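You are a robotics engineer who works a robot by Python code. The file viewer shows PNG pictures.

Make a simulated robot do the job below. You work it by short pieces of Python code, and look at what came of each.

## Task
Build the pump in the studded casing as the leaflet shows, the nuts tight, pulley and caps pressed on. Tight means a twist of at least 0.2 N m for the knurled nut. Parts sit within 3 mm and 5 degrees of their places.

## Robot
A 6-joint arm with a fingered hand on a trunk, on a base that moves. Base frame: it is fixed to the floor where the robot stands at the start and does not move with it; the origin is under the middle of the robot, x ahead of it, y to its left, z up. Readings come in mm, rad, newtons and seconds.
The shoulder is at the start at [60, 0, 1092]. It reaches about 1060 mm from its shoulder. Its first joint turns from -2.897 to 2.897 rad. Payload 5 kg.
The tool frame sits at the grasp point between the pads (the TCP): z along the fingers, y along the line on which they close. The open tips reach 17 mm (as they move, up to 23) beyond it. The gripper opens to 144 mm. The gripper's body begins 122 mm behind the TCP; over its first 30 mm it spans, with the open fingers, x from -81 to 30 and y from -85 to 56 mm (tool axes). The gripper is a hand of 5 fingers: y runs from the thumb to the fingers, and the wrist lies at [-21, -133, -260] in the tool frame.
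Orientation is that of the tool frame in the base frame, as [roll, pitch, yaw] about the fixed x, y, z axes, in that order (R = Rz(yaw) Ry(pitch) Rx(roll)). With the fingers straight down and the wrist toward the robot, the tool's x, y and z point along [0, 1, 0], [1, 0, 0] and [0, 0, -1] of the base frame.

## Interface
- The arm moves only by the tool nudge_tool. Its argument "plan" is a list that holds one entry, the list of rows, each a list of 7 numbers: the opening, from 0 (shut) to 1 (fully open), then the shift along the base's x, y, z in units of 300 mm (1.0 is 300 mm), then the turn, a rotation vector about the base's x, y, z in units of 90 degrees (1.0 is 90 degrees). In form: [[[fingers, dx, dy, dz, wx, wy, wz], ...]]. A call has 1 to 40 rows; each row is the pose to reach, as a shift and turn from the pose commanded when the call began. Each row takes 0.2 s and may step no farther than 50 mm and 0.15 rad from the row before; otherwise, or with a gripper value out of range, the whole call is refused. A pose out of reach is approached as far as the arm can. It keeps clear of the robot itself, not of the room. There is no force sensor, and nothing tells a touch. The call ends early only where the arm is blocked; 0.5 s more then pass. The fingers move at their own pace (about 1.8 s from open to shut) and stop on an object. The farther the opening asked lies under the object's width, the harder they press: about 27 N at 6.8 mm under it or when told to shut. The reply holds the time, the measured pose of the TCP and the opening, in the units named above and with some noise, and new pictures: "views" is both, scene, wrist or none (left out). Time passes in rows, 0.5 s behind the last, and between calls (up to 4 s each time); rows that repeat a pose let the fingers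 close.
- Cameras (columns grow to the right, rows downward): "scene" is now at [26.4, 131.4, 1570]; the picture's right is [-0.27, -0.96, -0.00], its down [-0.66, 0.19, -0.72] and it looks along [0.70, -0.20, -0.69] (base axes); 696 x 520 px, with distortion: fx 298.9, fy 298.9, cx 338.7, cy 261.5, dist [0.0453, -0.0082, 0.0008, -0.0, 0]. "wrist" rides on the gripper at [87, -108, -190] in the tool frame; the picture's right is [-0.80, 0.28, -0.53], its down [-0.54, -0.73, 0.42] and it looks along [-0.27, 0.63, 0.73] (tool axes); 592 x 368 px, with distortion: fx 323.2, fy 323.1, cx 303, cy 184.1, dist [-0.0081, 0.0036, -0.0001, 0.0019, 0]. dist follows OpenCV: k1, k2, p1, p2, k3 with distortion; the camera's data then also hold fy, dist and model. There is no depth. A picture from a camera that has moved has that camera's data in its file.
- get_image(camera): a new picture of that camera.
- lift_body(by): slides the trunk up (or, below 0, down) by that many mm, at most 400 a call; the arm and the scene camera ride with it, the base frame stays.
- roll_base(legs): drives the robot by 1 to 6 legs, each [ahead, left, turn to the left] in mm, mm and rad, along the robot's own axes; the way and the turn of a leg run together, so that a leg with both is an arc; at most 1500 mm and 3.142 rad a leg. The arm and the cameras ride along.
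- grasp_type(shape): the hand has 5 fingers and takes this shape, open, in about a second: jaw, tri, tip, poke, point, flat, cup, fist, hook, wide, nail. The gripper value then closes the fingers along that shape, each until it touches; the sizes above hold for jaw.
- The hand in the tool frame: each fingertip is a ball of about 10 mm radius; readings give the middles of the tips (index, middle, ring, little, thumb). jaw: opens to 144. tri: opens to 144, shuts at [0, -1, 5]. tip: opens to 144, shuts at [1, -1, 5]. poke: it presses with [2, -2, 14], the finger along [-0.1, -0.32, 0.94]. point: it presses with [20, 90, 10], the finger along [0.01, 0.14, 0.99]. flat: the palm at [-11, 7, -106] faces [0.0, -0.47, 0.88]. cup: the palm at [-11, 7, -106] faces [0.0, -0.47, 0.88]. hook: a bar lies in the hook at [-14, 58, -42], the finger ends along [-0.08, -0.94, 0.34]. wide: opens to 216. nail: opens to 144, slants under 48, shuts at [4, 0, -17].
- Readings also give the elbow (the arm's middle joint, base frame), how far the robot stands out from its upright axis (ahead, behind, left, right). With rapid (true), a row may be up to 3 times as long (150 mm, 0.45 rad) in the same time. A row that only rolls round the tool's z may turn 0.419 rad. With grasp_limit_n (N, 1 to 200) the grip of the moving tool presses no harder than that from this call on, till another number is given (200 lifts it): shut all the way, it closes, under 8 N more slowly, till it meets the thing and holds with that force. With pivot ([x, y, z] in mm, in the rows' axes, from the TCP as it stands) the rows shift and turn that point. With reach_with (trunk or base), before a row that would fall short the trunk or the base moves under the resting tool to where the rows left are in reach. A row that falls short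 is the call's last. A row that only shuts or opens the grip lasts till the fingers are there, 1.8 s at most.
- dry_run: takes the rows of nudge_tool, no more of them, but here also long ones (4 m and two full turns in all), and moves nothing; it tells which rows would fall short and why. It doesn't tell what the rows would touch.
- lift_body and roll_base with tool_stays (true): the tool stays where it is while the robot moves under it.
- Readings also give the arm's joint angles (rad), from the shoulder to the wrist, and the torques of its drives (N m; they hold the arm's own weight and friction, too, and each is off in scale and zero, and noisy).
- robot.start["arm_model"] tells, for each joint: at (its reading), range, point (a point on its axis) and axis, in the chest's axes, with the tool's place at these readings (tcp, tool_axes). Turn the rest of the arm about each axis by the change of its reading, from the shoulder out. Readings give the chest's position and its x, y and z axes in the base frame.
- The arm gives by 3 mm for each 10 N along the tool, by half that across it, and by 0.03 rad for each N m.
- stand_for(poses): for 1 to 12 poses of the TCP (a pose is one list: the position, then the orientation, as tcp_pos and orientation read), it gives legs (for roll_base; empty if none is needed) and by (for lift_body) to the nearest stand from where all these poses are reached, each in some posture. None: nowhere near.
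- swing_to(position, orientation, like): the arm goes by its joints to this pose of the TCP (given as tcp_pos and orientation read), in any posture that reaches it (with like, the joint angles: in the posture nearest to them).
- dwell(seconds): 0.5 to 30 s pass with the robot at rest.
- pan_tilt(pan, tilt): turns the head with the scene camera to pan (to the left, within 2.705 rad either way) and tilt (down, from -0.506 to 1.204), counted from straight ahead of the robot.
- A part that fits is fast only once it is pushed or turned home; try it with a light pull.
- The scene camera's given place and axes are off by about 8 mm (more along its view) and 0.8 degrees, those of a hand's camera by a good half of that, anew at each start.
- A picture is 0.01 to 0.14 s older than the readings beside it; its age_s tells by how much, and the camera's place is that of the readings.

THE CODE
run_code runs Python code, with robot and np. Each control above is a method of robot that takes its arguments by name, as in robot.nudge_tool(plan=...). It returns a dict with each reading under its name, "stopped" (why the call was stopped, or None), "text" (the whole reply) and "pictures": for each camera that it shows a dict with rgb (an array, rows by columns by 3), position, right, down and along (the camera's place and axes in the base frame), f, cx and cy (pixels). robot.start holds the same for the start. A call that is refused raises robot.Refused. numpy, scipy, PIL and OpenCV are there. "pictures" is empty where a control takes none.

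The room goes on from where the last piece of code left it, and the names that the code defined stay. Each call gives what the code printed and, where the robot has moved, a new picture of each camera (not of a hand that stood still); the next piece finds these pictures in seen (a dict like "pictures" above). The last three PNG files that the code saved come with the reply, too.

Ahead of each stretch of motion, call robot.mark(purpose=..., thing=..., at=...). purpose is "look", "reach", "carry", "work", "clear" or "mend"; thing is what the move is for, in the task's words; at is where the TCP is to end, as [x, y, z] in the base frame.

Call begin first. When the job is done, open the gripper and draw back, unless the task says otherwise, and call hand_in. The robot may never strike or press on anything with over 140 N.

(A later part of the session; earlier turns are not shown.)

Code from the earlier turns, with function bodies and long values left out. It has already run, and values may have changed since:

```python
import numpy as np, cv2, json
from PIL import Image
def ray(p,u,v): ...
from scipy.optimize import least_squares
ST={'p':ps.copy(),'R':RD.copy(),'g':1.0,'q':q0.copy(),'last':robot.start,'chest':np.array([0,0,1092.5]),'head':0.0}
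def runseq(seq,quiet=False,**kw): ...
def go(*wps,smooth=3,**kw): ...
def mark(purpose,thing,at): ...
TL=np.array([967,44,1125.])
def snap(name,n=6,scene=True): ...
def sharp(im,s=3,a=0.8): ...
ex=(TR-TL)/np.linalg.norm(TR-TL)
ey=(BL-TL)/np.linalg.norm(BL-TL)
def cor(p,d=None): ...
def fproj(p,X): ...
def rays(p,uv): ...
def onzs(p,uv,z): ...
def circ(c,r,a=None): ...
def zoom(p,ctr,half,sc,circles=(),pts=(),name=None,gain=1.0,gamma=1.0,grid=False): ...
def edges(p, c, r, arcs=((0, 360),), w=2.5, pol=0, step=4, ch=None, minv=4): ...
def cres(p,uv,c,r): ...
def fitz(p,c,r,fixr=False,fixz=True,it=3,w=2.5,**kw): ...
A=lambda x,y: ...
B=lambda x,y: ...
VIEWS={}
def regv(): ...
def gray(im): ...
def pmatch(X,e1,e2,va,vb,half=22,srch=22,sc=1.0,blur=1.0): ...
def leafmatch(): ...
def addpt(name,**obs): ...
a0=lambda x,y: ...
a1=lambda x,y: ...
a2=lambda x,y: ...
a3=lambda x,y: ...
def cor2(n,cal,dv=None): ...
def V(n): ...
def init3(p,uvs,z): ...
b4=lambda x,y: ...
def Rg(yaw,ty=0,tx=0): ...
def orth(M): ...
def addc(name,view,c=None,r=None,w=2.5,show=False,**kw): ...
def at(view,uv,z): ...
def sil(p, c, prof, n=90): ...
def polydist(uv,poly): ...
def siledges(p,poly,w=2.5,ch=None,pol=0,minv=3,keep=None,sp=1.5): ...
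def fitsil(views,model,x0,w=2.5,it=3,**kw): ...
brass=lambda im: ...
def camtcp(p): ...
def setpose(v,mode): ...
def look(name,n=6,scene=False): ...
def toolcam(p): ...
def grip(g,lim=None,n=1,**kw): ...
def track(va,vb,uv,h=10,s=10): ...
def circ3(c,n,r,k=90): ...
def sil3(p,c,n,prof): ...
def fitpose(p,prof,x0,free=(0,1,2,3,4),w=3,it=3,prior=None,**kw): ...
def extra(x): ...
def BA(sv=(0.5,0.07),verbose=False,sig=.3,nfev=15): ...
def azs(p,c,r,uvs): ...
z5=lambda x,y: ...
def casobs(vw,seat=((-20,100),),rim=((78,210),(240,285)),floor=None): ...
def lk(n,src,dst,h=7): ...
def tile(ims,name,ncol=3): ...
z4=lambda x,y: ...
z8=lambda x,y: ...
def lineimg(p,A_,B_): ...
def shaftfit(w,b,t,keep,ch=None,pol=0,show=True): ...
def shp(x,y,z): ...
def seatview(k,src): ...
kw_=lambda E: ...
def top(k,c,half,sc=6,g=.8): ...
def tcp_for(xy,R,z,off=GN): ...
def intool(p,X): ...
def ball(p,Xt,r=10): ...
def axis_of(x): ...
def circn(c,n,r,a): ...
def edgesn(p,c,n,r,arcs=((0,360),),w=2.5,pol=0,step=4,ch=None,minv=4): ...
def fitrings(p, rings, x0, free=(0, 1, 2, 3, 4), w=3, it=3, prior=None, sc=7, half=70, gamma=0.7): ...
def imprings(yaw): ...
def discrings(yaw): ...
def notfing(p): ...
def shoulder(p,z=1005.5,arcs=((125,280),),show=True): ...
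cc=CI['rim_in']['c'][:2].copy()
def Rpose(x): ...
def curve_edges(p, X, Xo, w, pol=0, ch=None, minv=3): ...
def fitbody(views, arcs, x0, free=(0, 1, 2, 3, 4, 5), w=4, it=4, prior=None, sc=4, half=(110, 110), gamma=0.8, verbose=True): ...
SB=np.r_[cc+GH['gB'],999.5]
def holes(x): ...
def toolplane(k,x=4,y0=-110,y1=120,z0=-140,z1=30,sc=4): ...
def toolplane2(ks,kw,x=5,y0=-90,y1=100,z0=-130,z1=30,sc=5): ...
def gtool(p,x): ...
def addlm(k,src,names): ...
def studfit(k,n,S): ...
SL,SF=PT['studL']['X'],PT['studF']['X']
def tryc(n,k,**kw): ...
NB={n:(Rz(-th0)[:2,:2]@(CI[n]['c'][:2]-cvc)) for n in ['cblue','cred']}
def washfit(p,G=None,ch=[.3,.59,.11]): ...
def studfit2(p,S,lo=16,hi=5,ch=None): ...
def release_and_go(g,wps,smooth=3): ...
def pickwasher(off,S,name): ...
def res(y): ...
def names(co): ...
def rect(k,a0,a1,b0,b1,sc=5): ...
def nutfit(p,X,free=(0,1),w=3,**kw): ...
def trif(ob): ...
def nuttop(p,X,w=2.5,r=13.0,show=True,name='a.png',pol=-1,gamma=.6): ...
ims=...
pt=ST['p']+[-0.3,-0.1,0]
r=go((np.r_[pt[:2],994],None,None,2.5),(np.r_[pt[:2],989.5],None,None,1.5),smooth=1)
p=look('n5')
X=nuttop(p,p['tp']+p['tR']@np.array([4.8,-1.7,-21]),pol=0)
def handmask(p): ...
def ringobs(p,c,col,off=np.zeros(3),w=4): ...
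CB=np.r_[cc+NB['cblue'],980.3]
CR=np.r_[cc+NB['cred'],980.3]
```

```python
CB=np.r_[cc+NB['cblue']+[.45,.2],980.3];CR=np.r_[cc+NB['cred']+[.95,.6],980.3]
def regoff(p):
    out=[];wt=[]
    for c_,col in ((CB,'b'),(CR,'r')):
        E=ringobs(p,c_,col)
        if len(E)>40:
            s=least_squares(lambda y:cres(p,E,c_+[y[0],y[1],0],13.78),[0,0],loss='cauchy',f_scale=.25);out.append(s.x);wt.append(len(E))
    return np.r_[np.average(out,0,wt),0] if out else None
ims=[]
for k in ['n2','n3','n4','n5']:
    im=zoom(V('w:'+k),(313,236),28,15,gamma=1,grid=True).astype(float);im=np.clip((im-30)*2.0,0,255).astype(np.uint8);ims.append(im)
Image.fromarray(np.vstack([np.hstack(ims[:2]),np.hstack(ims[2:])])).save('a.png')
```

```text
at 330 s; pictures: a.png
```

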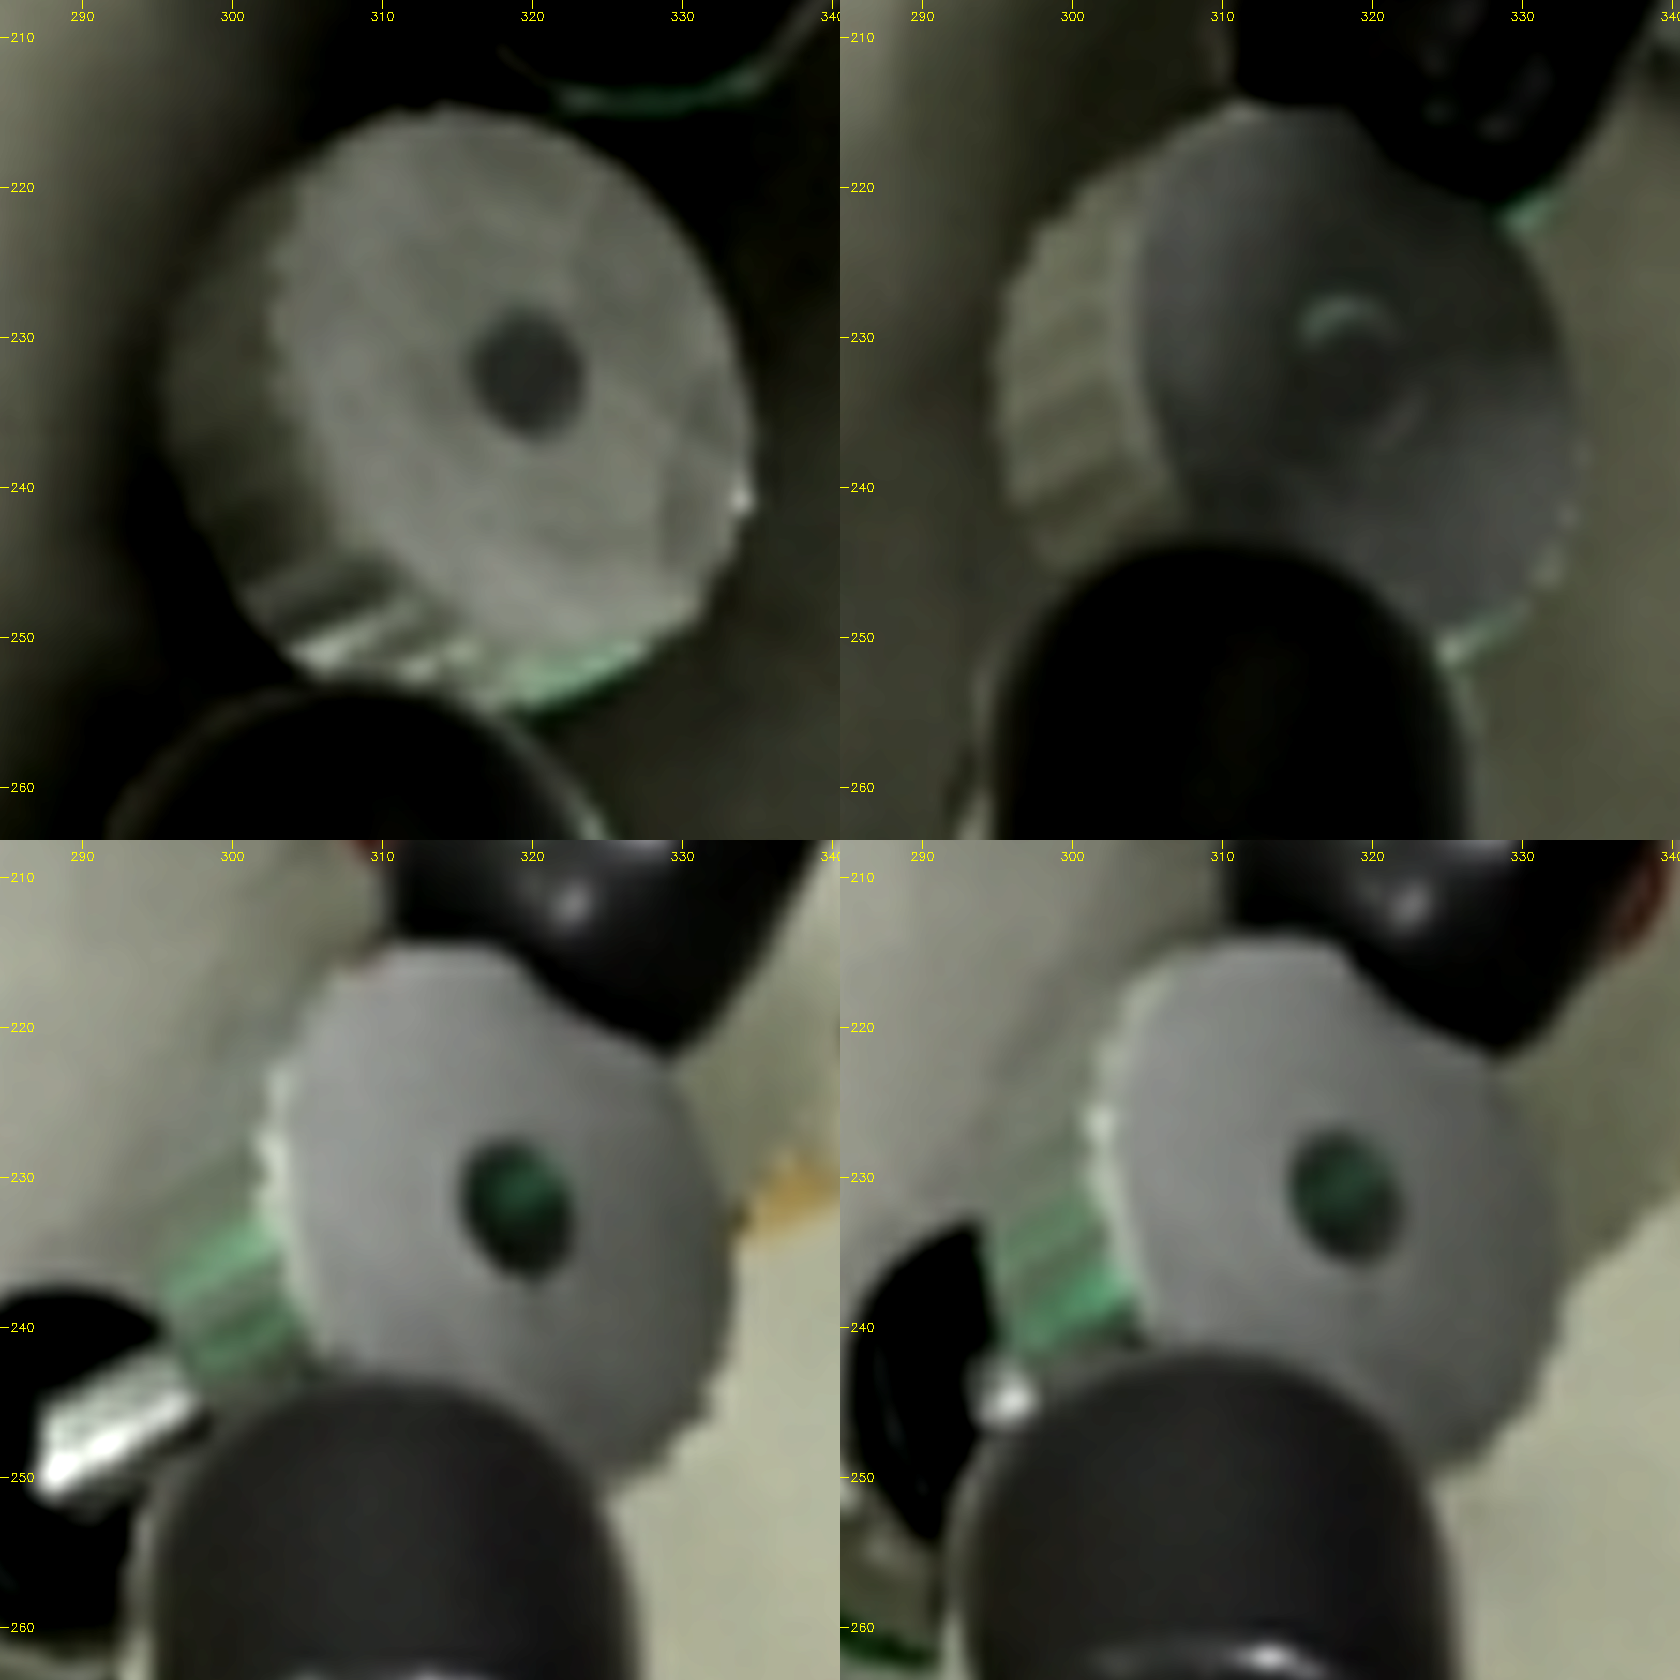

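```python
pt=ST['p']+[0.1,-0.6,0]
r=go((np.r_[pt[:2],985],None,None,1.5),smooth=1);print(r['fingertips'])
p=look('n6');X=nuttop(p,p['tp']+p['tR']@np.array([5.5,-1.4,-21]),pol=0);o=regoff(p);print('off',o,'nut-stud',X-o-SF)
im=zoom(p,(313,236),28,15,gamma=1,grid=True).astype(float);Image.fromarray(np.clip((im-30)*2.0,0,255).astype(np.uint8)).save('b.png')
```

```text
t 330.9 stop None tcp [620.2   8.2 983.9] err [-1.13 -0.45 -1.1 ] rerr [ 0.03 -0.15 -0.02] gap 18.9 q [ 0.08  0.09  0.    2.07  0.32  0.44 -0.72] tq [  0.38 -18.72   0.28 -13.76   0.64  -2.41   0.  ]
[[4.4, 18.6, -14.6], [-12.7, -2.8, -83.7], [-35.5, -6.1, -92.7], [-52.0, -7.6, -99.4], [5.8, -21.3, -17.4]]
n6 given-cmd [-1.35  0.93  0.11] meas-cmd [-1.13 -0.45 -1.1 ] tips [[4.4, 18.6, -14.6], [5.8, -21.3, -17.4]]
nut [ 617.71   13.87 1005.53] tool [  5.55  -1.71 -21.  ] 34 0.13
off [-0.85  0.16  0.  ] nut-stud [-0.06  0.36  6.51]
at 331 s; pictures: scene, wrist, a.png, b.png
```

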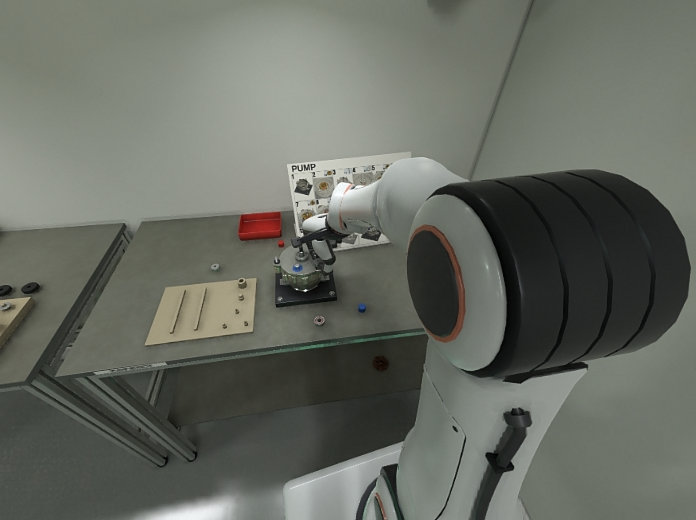

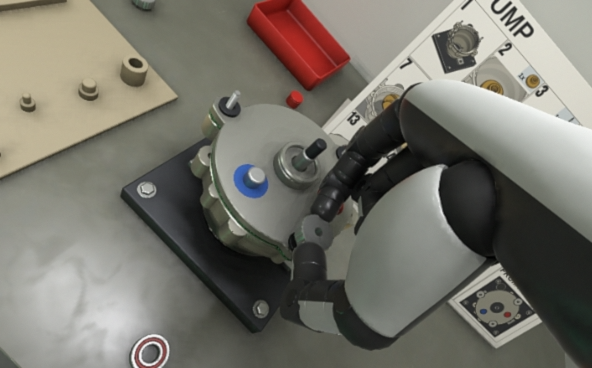

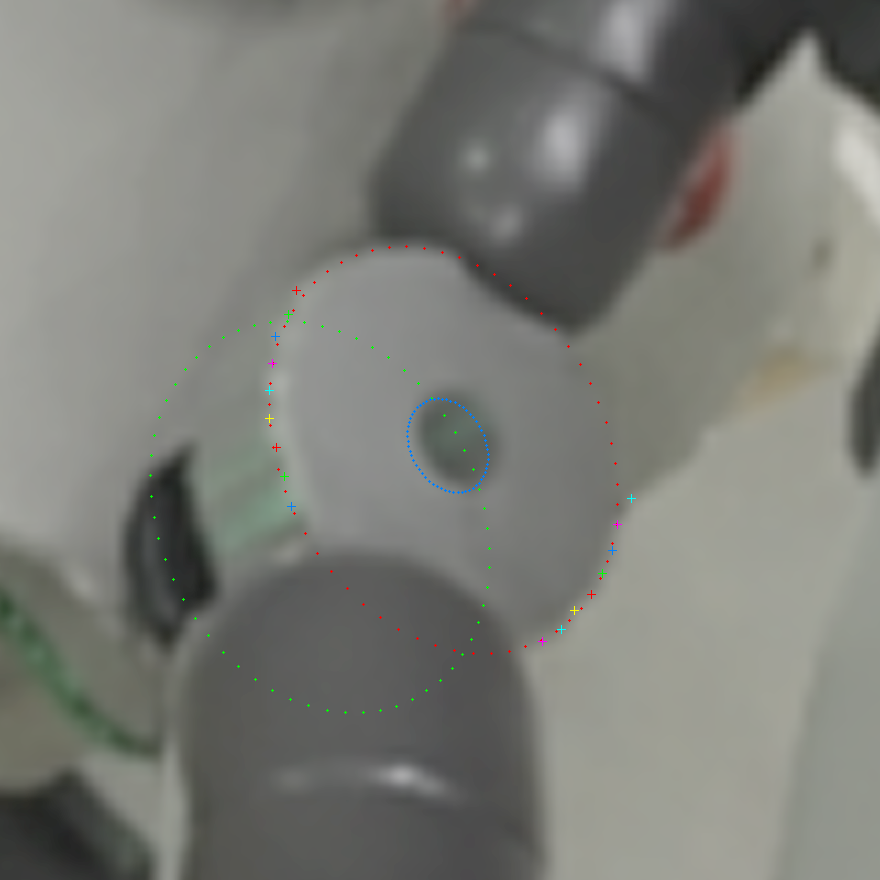

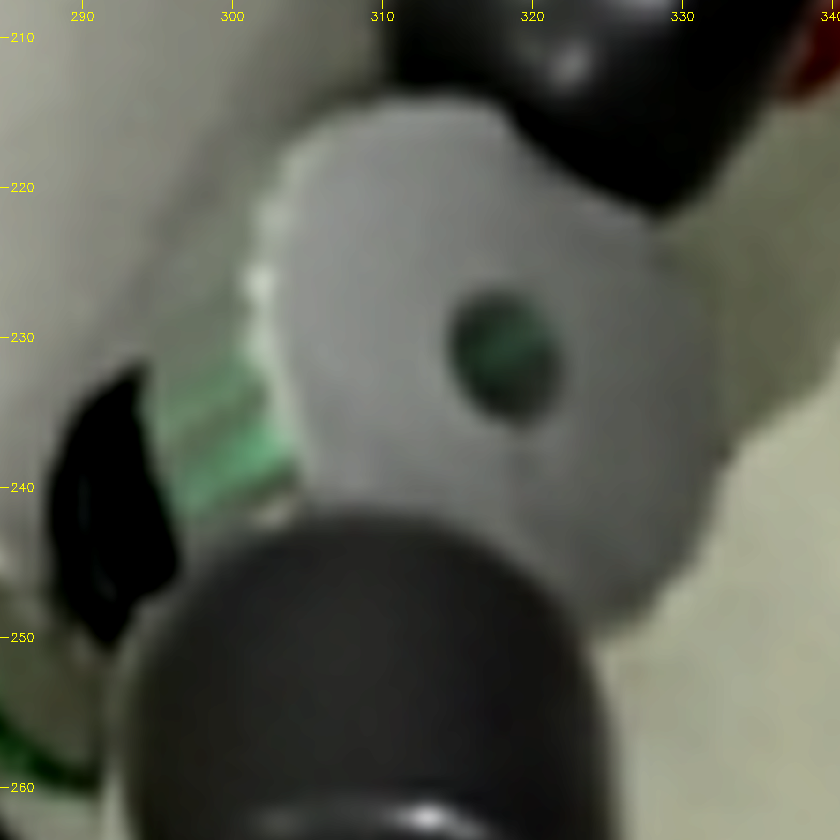

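```python
r=go((np.r_[pt[:2],980],None,None,1.7),smooth=1);print(r['fingertips'])
def nutlook(name,S,G=(5.5,-1.5,-21),scene=False):
    p=look(name,scene=scene);X=nuttop(p,p['tp']+p['tR']@np.array(G),pol=0,show=False);o=regoff(p);print('off',o,'nut-stud',X-(o if o is not None else 0)-S)
    im=zoom(p,(313,236),36,12,gamma=1,grid=True).astype(float);Image.fromarray(np.clip((im-25)*1.8,0,255).astype(np.uint8)).save('b.png');return p,X
p,X=nutlook('n7',SF)
```

```text
t 331.8 stop None tcp [620.2   9.4 979.5] err [-1.13  0.75 -0.5 ] rerr [ 0.06 -0.32 -0.02] gap 19.4 q [ 0.08  0.09  0.    2.08  0.34  0.43 -0.73] tq [  0.28 -17.86   0.25 -12.99   0.53  -2.56   0.  ]
[[4.4, 19.3, -16.1], [-12.7, -2.8, -83.7], [-35.5, -6.1, -92.7], [-52.0, -7.6, -99.4], [5.1, -22.6, -18.3]]
n7 given-cmd [-0.75 -0.49  2.52] meas-cmd [-1.13  0.75 -0.5 ] tips [[4.4, 19.3, -16.1], [5.1, -22.6, -18.3]]
nut [ 618.1    13.78 1001.53] tool [  5.3   -1.51 -21.  ] 38 0.23
off [-0.68  0.3   0.  ] nut-stud [0.17 0.12 2.51]
at 332 s; pictures: scene, wrist, b.png
```

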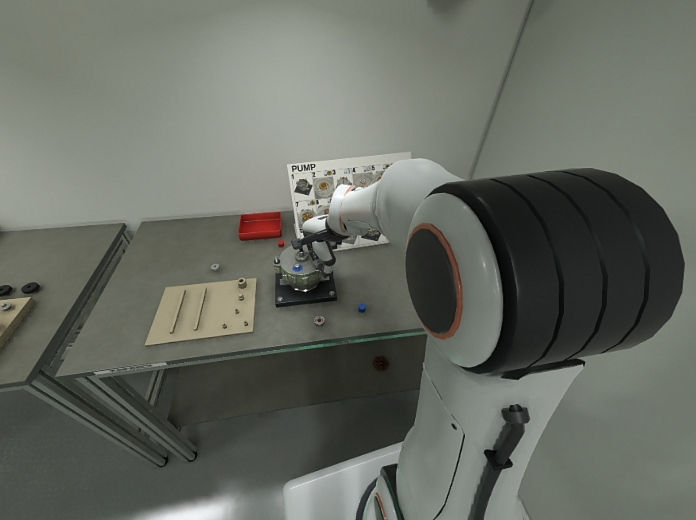

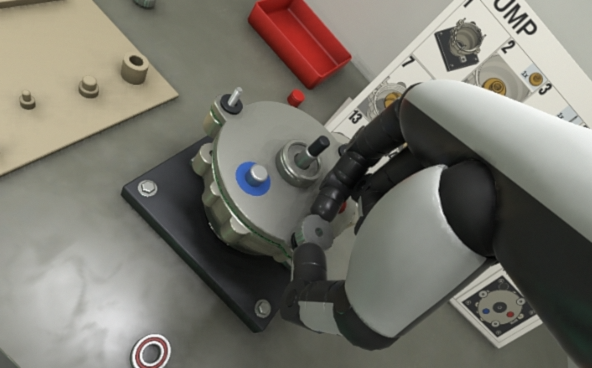

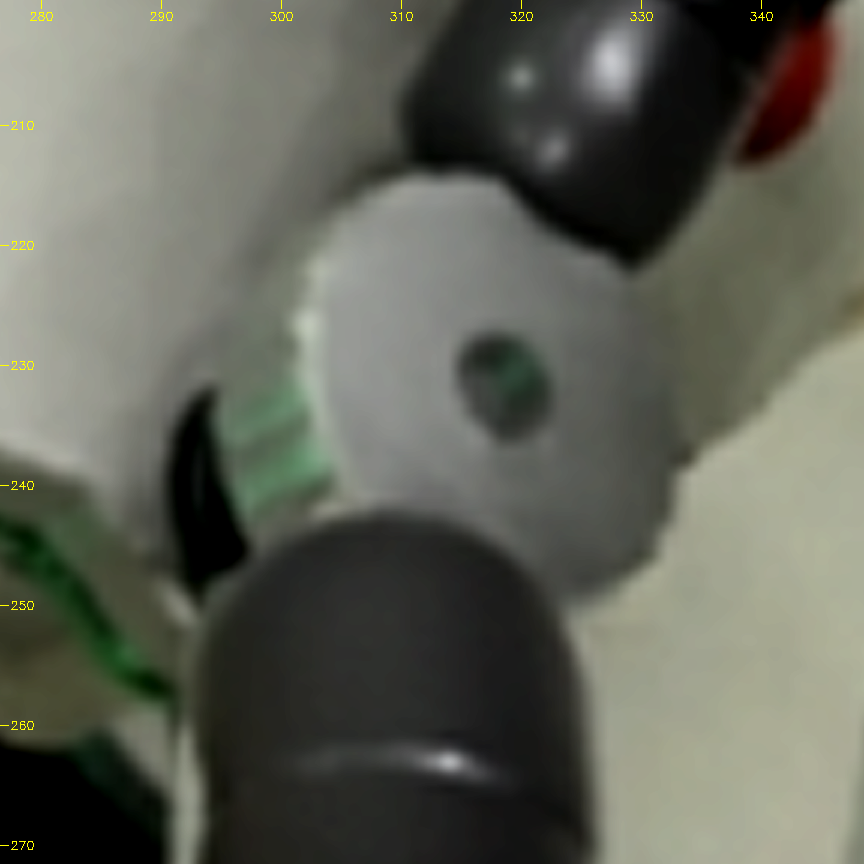

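```python
def onx(p,u,v,x):
    d=p['tR'].T@(at(p,u,v,100)-p['position']) if False else p['tR'].T@ray(p,u,v)
    o=intool(p,p['position']);t=(x-o[0])/d[0];return o+t*d
zoom(p,(380,230),(140,135),4,gamma=.6,grid=True,name='a.png')
for nm,(u_,v_) in dict(ttip=(309,258),tIP=(302,305),tMCP=(365,318),tCMC=(470,200),itip=(325,207),iDIP=(338,185),iPIP=(358,152),iMCP=(420,100)).items(): print(nm,onx(p,u_,v_,4).round(),onx(p,u_,v_,-4).round())
```

```text
ttip [  4. -20. -18.] [ -4. -11.  -2.]
tIP [  4. -53. -27.] [ -4. -47. -12.]
tMCP [  4. -67. -83.] [ -4. -63. -73.]
tCMC [   4.  -28. -132.] [  -4.  -19. -126.]
itip [  4.  23. -18.] [-4. 36. -2.]
iDIP [  4.  39. -28.] [ -4.  54. -13.]
iPIP [  4.  64. -43.] [ -4.  81. -30.]
iMCP [   4.   72. -101.] [ -4.  89. -93.]
at 332 s; pictures: a.png
```

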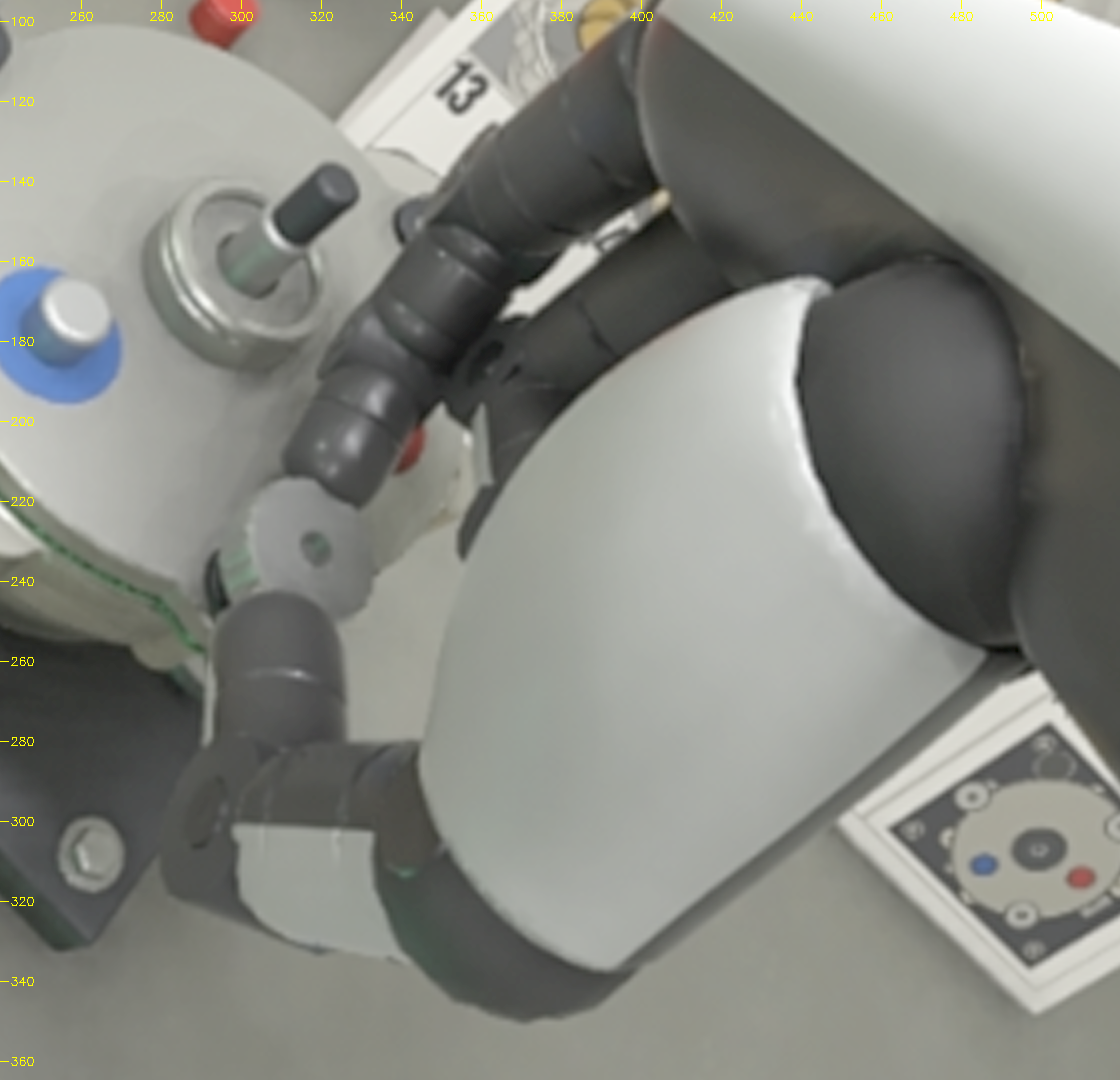

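```python
GP=np.array([5.0,-1.6,0.])
SC=ST['p']+ST['R']@GP;print(SC,SF)
def arcrows(SC,y0_,y1_,z0,z1,g,step=6.3,G=None,ease=True):
    G=GP if G is None else G
    n=int(np.ceil(abs(y1_-y0_)/step));t=np.arange(1,n+1)/n
    if ease:
        v=np.r_[.5,np.ones(n-1),.5];t=np.cumsum(v)/v.sum()
    gs=g if np.ndim(g) else (g,g)
    out=[]
    for s_ in t:
        R_=Rg(y0_+(y1_-y0_)*s_);out.append((np.r_[SC[:2],z0+(z1-z0)*s_]-R_@G,R_,gs[0]+(gs[1]-gs[0])*s_))
    return out
mark('work','knurled nut',[SC[0],SC[1],979])
r=runseq(arcrows(SC,10,-88,980,979,0.0));print(r['fingertips'])
p,X=nutlook('n8',SF,scene=True)
```

```text
[618.89  13.29 980.  ] [618.62  13.35 999.03]
t 335.4 stop None tcp [613.8  11.1 980.7] err [-0.15 -0.42  1.7 ] rerr [ 0.04 -0.23 -0.05] gap 19.5 q [-0.27  0.38  0.    1.7  -1.11  1.55  1.61] tq [ -0.18 -21.94   0.15 -11.41  -1.96  -0.35  -0.02]
[[4.4, 19.3, -16.1], [-12.7, -2.8, -83.7], [-35.5, -6.1, -92.7], [-52.0, -7.6, -99.4], [3.8, -23.0, -17.7]]
n8 given-cmd [-0.07  0.8   1.23] meas-cmd [-0.15 -0.42  1.7 ] tips [[4.4, 19.3, -16.1], [3.8, -23.0, -17.7]]
nut [ 617.99   11.61 1001.17] tool [  4.2    0.09 -21.01] 41 0.36
off [ 0.02 -0.23  0.  ] nut-stud [-0.65 -1.51  2.14]
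at 335 s; pictures: scene, wrist, b.png
```

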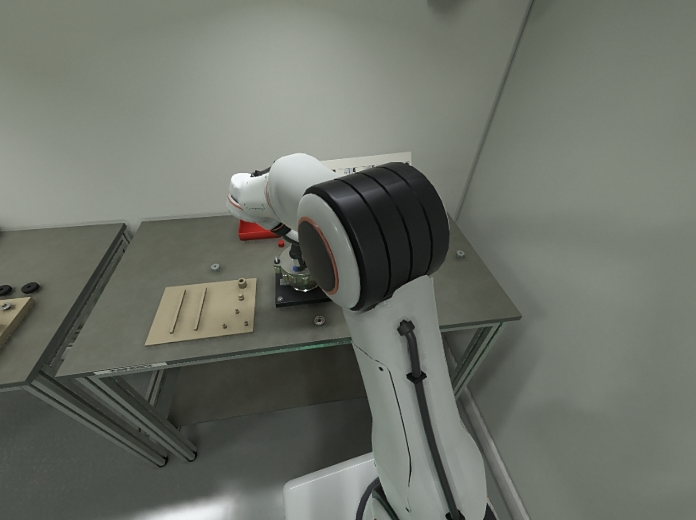

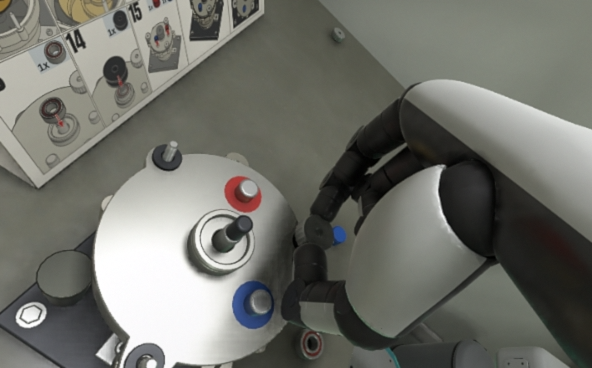

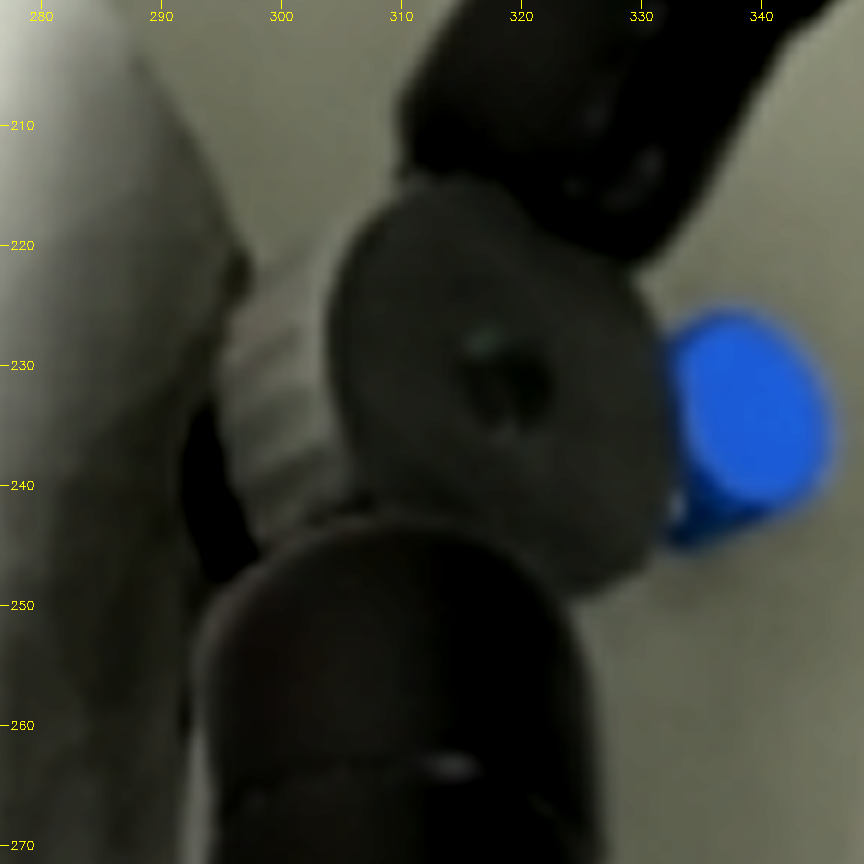

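```python
GP=np.array([4.5,-1.5,0.])
SC=np.r_[SF[:2]+[0.3,0.0],0]
def stroke(SC,ya,yb,z0,z1,yfrom=None,gopen=0.2,nclose=3,gsh=0.0,step=7.0,lim=200):
    yfrom=yb if yfrom is None else yfrom
    seq=[(ST['p'],ST['R'],gopen)]+arcrows(SC,yfrom,ya,ST['p'][2],z0,gopen,step=8.4)
    seq+=[(seq[-1][0],seq[-1][1],gsh)]*nclose+arcrows(SC,ya,yb,z0,z1,gsh,step=step)
    return runseq(seq,grasp_limit_n=lim)
r=stroke(SC,12,-88,979.5,978.5);print(r['fingertips'])
p,X=nutlook('n9',SF)
```

```text
t 344.3 stop None tcp [614.1  11.3 979.1] err [-0.37 -0.4   0.6 ] rerr [-0.08 -0.23 -0.05] gap 19.1 q [-0.27  0.38  0.    1.7  -1.11  1.54  1.61] tq [ -0.33 -22.46   0.22 -12.49  -2.12  -1.02   0.05]
[[6.0, 18.9, -15.0], [-12.0, -3.3, -82.9], [-35.5, -6.1, -92.7], [-52.5, -7.0, -99.5], [2.4, -21.5, -17.9]]
n9 given-cmd [0.2  1.   1.51] meas-cmd [-0.37 -0.4   0.6 ] tips [[6.0, 18.9, -15.0], [2.4, -21.5, -17.9]]
nut [ 618.23   10.82 1000.25] tool [  3.91   1.16 -21.  ] 40 0.26
off [ 0.69 -0.52  0.  ] nut-stud [-1.07 -2.02  1.22]
at 344 s; pictures: scene, wrist, b.png
```

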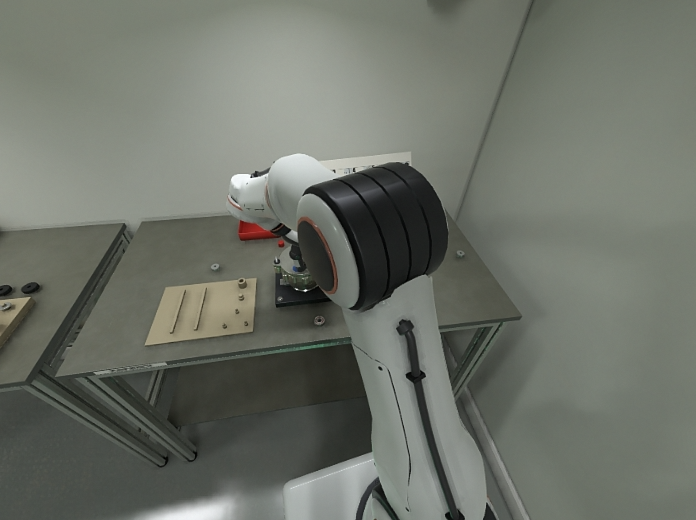

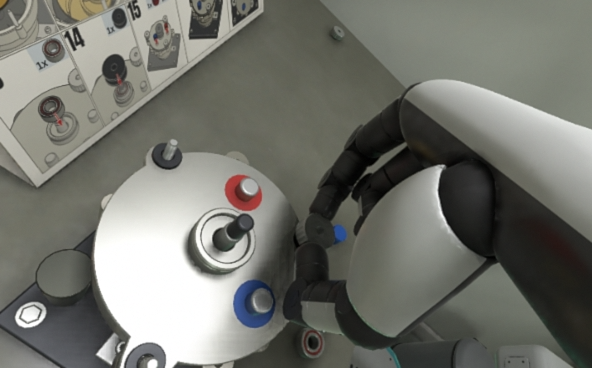

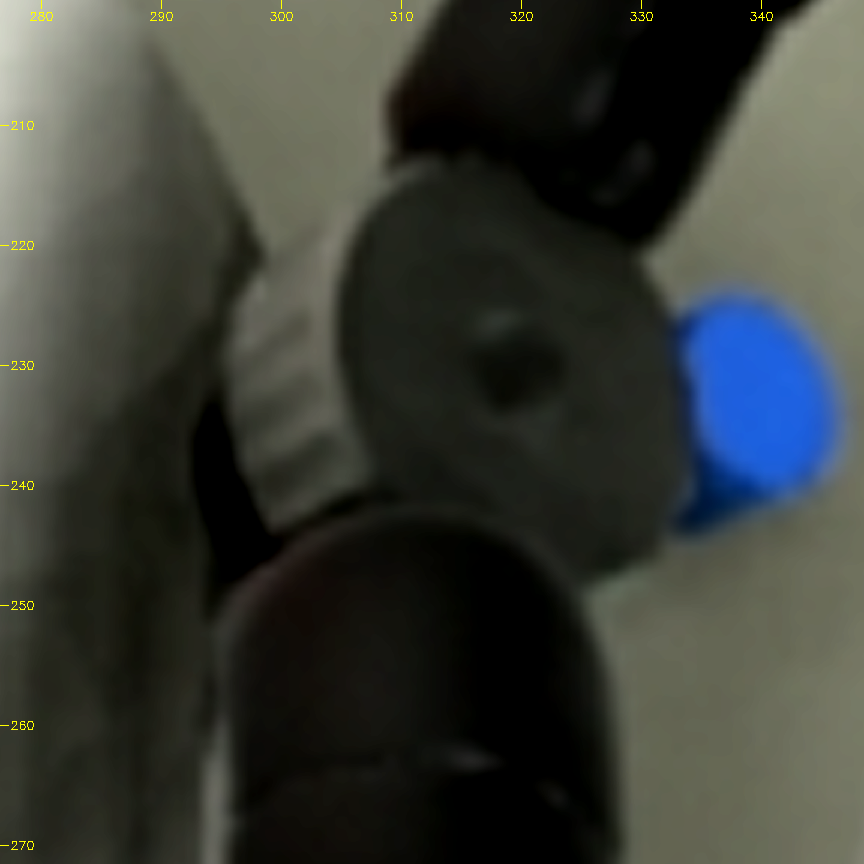

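```python
def gray(p): return cv2.cvtColor(p['rgb'].astype(np.uint8),cv2.COLOR_RGB2GRAY).astype(np.float32)
def eccshift(a,b,box,mode=cv2.MOTION_TRANSLATION,mask=None):
    x0_,y0_,x1_,y1_=box;A=gray(a)[y0_:y1_,x0_:x1_];B=gray(b)
    Wm=np.array([[1,0,x0_],[0,1,y0_]],np.float32)
    cc_,Wm=cv2.findTransformECC(A,B,Wm,mode,(3,200,1e-6),None,1);return Wm[:,2]-[x0_,y0_],round(cc_,3)
a,b=V('w:n8'),V('w:n9')
for nm,bx in dict(red=(220,172,266,215),blue=(228,278,278,332),B=(145,135,190,178),shaft=(210,210,258,256),nutrim=(299,221,312,238),hole=(311,223,327,239),nutR=(326,226,336,242),washer=(287,232,296,247),coveredge=(270,180,300,215),cap=(335,222,350,246)).items():
    print(nm,eccshift(a,b,bx))
for k in ('n7','n8','n9'):
    w_=V('w:'+k);o=regoff(w_);print(k,o,[fproj(w_,np.r_[SF[:2],z]+o).round(2) for z in (1000,1001,1002)])
```

```text
red (array([ 0.49, -1.47]), 0.995)
blue (array([ 1.07, -0.99]), 0.997)
B (array([-0.04, -1.51]), 0.996)
shaft (array([ 0.82, -1.37]), 0.995)
nutrim (array([ 0.72, -1.29]), 0.993)
hole (array([ 0.47, -1.29]), 0.907)
nutR (array([ 0.8 , -1.42]), 0.983)
washer (array([ 0.81, -1.07]), 0.99)
coveredge (array([ 0.92, -1.15]), 0.998)
cap (array([ 0.47, -1.47]), 0.985)
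n7 [-0.68  0.3   0.  ] [array([316.36, 232.93]), array([317.2 , 232.48]), array([318.04, 232.02])]
n8 [ 0.02 -0.23  0.  ] [array([317.13, 232.63]), array([317.97, 232.17]), array([318.81, 231.72])]
n9 [ 0.69 -0.52  0.  ] [array([317.95, 231.4 ]), array([318.79, 230.94]), array([319.63, 230.48])]
at 344 s; pictures: none, as the robot has not moved
```

```python
rr=robot.get_image(camera='wrist');print(rr.keys());print(rr['text'])
rr=robot.get_image(camera='wrist');print(rr['text'])
```

```text
dict_keys(['stopped', 'text', 'taken', 'pictures'])
taken
taken
at 344 s; pictures: none, as the robot has not moved
```

```python
a=rect('w:leaf1',80,160,215,305,9);b=rect('w:leaf1',225,320,215,305,9)
Image.fromarray(np.hstack([a,b])).save('a.png')
a=rect('w:leaf1',325,425,215,305,9);b=rect('w:leaf1',355,432,125,215,9)
Image.fromarray(np.hstack([a,b])).save('b.png')
sc_=[]
for k in VIEWS:
    if k[0]!='w':continue
    w_=V(k)
    X=TL+140*ex+265*ey;d=X-w_['position']
    if d@w_['along']<50: continue
    uv=fproj(w_,X)
    if 20<uv[0]<572 and 20<uv[1]<348: sc_.append((round(np.linalg.norm(d)),k,uv.round().tolist()))
print(sorted(sc_,key=lambda a:a[0])[:30])
```

```text
[(368, 'w:i3', [431.0, 130.0]), (368, 'w:i5', [434.0, 136.0]), (369, 'w:i2', [430.0, 131.0]), (369, 'w:i6', [435.0, 136.0]), (371, 'w:n8', [121.0, 67.0]), (371, 'w:n9', [122.0, 66.0]), (374, 'w:i7', [427.0, 142.0]), (379, 'w:i4', [413.0, 143.0]), (388, 'w:i1', [367.0, 125.0]), (425, 'w:cas1', [330.0, 286.0]), (430, 'w:leaf1', [38.0, 177.0]), (430, 'w:tipopen', [38.0, 177.0]), (439, 'w:i8', [360.0, 344.0]), (450, 'w:sh11', [375.0, 199.0]), (454, 'w:sh10', [372.0, 201.0]), (457, 'w:sh9', [367.0, 210.0]), (458, 'w:sh7', [367.0, 207.0]), (458, 'w:w13', [372.0, 170.0]), (459, 'w:sh8', [368.0, 205.0]), (462, 'w:n7', [386.0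, 195.0]), (463, 'w:sh6', [365.0, 206.0]), (464, 'w:n6', [384.0, 196.0]), (468, 'w:n5', [382.0, 198.0]), (471, 'w:w12', [361.0, 176.0]), (473, 'w:n4', [377.0, 200.0]), (479, 'w:sh5', [361.0, 201.0]), (495, 'w:sh12', [342.0, 215.0]), (496, 'w:sh4', [351.0, 205.0]), (519, 'w:o2', [407.0, 28.0]), (522, 'w:o1', [402.0, 32.0])]
at 344 s; pictures: a.png, b.png
```

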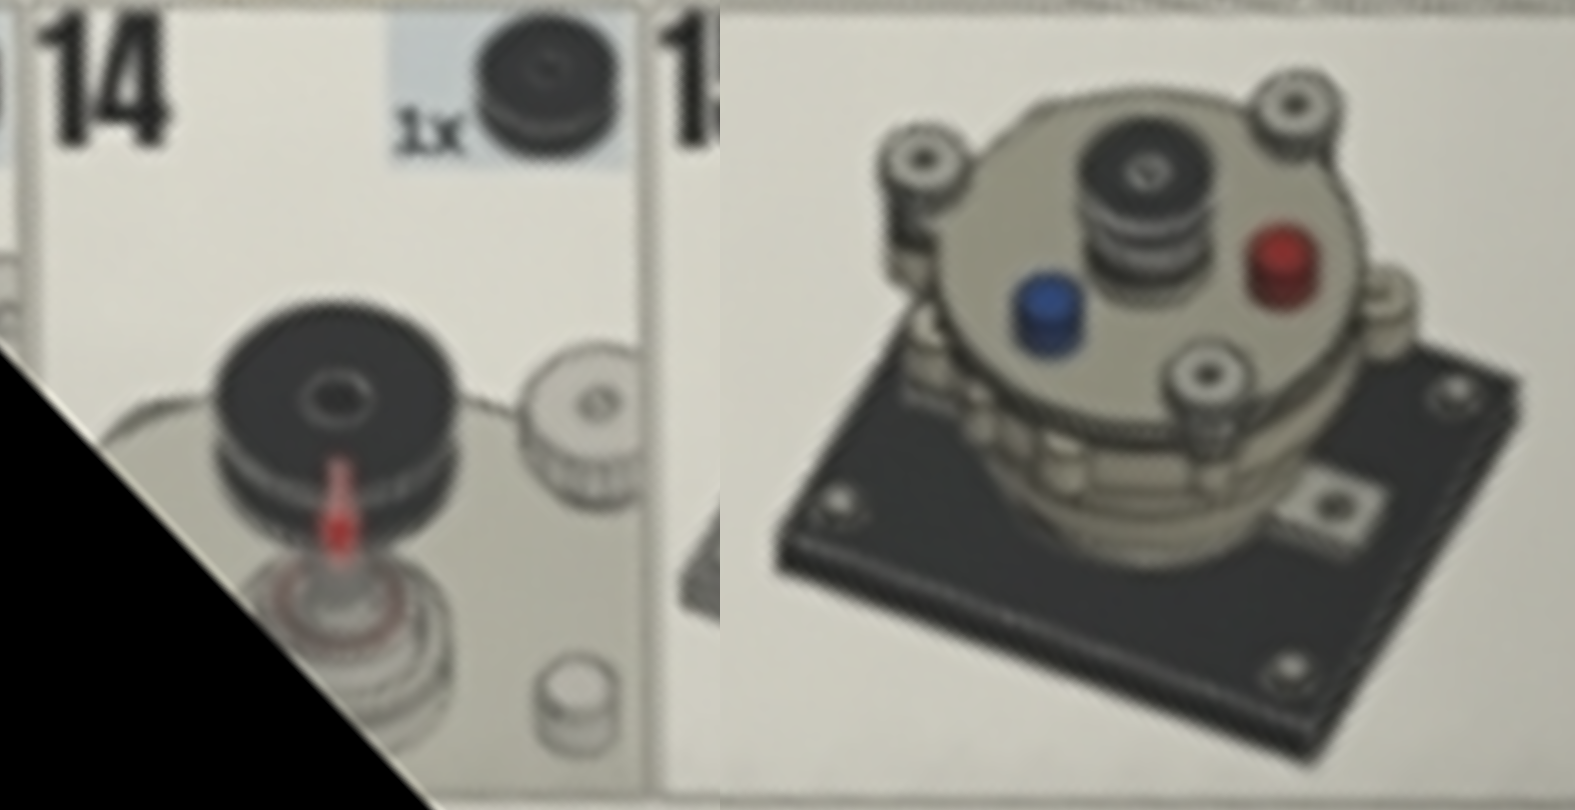

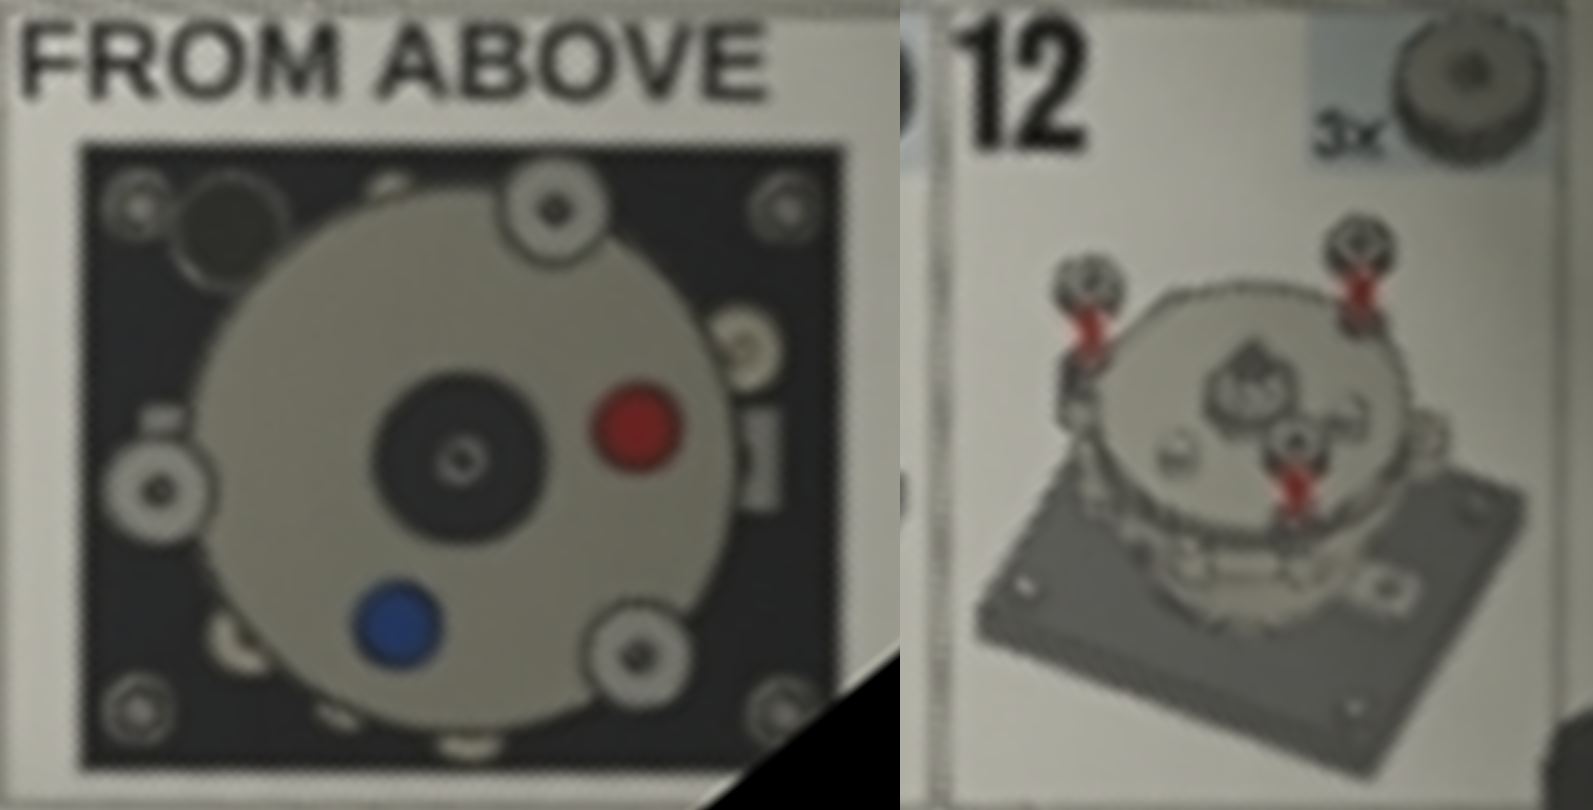

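```python
r=go((ST['p']+[0,0,4.5],None,None,2.3),smooth=1);print(r['fingertips'])
p,X=nutlook('n10',SF)
a,b=V('w:n9'),V('w:n10')
for nm,bx in dict(red=(220,172,266,215),blue=(228,278,278,332),nutrim=(299,221,312,238),nutR=(326,226,336,242),coveredge=(270,180,300,215)).items():
    print(nm,eccshift(a,b,bx))
```

```text
t 344.9 stop None tcp [613.8  11.4 979.8] err [-0.67 -0.3  -3.2 ] rerr [ 0.03  0.17 -0.05] gap 18.2 q [-0.27  0.38  0.    1.69 -1.11  1.55  1.6 ] tq [ -0.08 -25.03   0.11 -14.52  -3.04  -0.83   0.09]
[[6.0, 18.9, -15.0], [-12.0, -3.3, -82.9], [-35.5, -6.1, -92.7], [-52.5, -7.0, -99.5], [3.9, -22.6, -17.8]]
n10 given-cmd [-0.6   1.3  -1.44] meas-cmd [-0.67 -0.3  -3.2 ] tips [[6.0, 18.9, -15.0], [3.9, -22.6, -17.8]]
nut [ 618.64   11.46 1002.1 ] tool [  4.6    0.66 -21.  ] 40 0.4
off [ 0.29 -0.79  0.  ] nut-stud [-0.27 -1.11  3.07]
red (array([-0.61,  0.31]), 0.996)
blue (array([-0.8 , -0.09]), 0.998)
nutrim (array([-0.76,  0.  ]), 0.994)
nutR (array([-1.37, -0.01]), 0.969)
coveredge (array([-1.2 , -0.21]), 0.998)
at 345 s; pictures: scene, wrist, b.png
```

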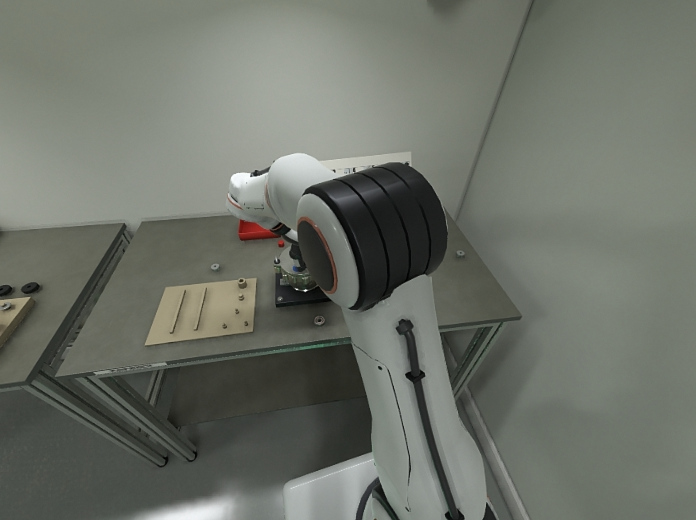

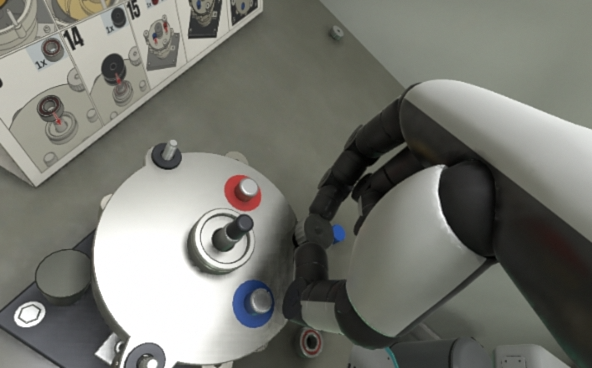

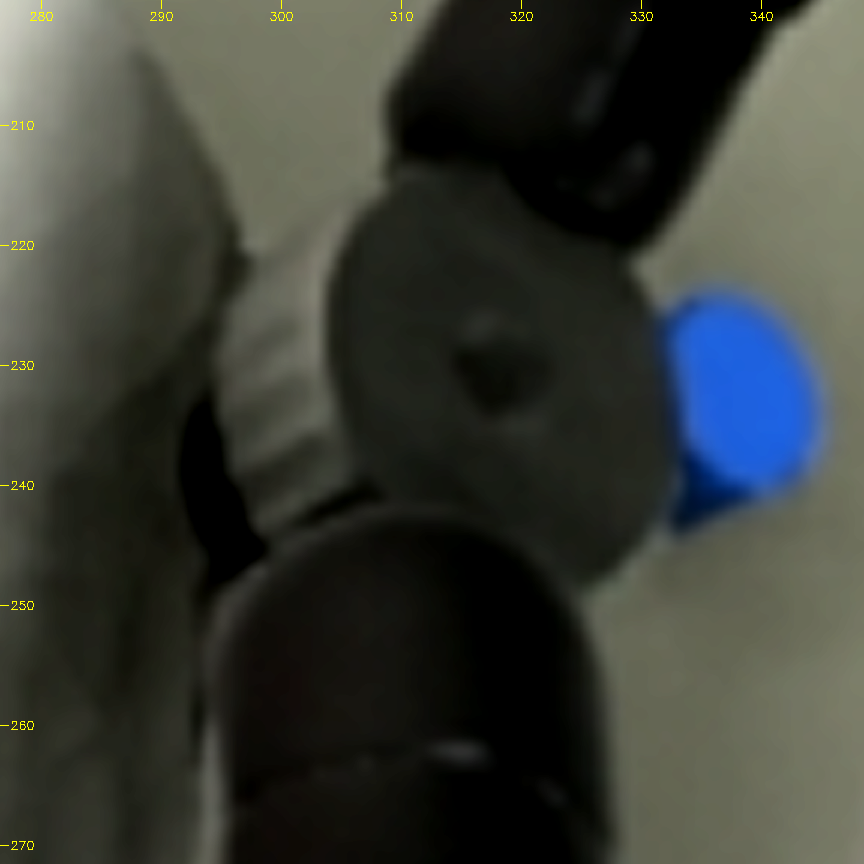

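```python
def strokes(SC,ya,yb,zs,yfrom,gopen=0.2,nclose=2,step=8.4,lim=200):
    for z in zs:
        seq=[(ST['p'],ST['R'],gopen)]+arcrows(SC,yfrom,ya,ST['p'][2],z,gopen,step=8.4)
        seq+=[(seq[-1][0],seq[-1][1],0.0)]*nclose+arcrows(SC,ya,yb,z,z-0.3,0.0,step=step)
        r=runseq(seq,grasp_limit_n=lim);print(np.array(r['fingertips'])[[0,1,4]].tolist());yfrom=yb
        if r['stopped']:break
    return r
SC=np.r_[SF[:2]+[0.5,-0.5],0]
r=strokes(SC,13,-88,[980.2,979.9,979.6],-88)
p,X=nutlook('n11',SF)
a,b=V('w:n9'),V('w:n11')
for nm,bx in dict(red=(220,172,266,215),blue=(228,278,278,332),nutrim=(299,221,312,238),nutR=(326,226,336,242),coveredge=(270,180,300,215)).items():
    print(nm,eccshift(a,b,bx))
```

```text
t 353.4 stop None tcp [612.3  12.1 979. ] err [-2.37  0.9  -0.9 ] rerr [-0.09  0.11 -0.34] gap 18.1 q [-0.27  0.38  0.    1.7  -1.11  1.55  1.61] tq [ -0.88 -23.09   0.34 -13.89  -2.27  -2.22   0.14]
[[3.9, 18.9, -15.7], [-11.5, -4.4, -83.5], [2.0, -21.5, -18.1]]
t 362.0 stop None tcp [613.9  11.6 979.1] err [-0.77  0.4  -0.5 ] rerr [-0.14 -0.12 -0.17] gap 17.9 q [-0.27  0.38  0.    1.7  -1.11  1.55  1.61] tq [ -1.18 -23.29   0.27 -13.32  -2.36  -1.06   0.04]
[[3.9, 18.9, -15.7], [-12.6, -2.9, -82.4], [2.3, -23.5, -18.0]]
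t 370.6 stop None tcp [615.   12.  978.8] err [ 0.33  0.8  -0.5 ] rerr [-0.02 -0.29  0.01] gap 18.1 q [-0.27  0.38  0.    1.7  -1.11  1.54  1.62] tq [ -0.45 -23.52   0.35 -13.55  -2.83  -1.07   0.12]
[[3.9, 18.9, -15.7], [-12.6, -2.9, -82.4], [4.5, -21.9, -18.3]]
n11 given-cmd [-1.7   0.74 -0.68] meas-cmd [ 0.33  0.8  -0.5 ] tips [[3.9, 18.9, -15.7], [4.5, -21.9, -18.3]]
nut [618.37  11.57 999.89] tool [  4.15   0.39 -21.  ] 40 0.24
off [ 0.54 -0.02  0.  ] nut-stud [-0.79 -1.75  0.86]
red (array([0.01, 0.49]), 0.996)
blue (array([-0.09,  0.56]), 0.998)
nutrim (array([-0.57,  1.61]), 0.989)
nutR (array([-0.45,  0.97]), 0.927)
coveredge (array([0.19, 0.54]), 0.999)
at 371 s; pictures: scene, wrist, b.png
```

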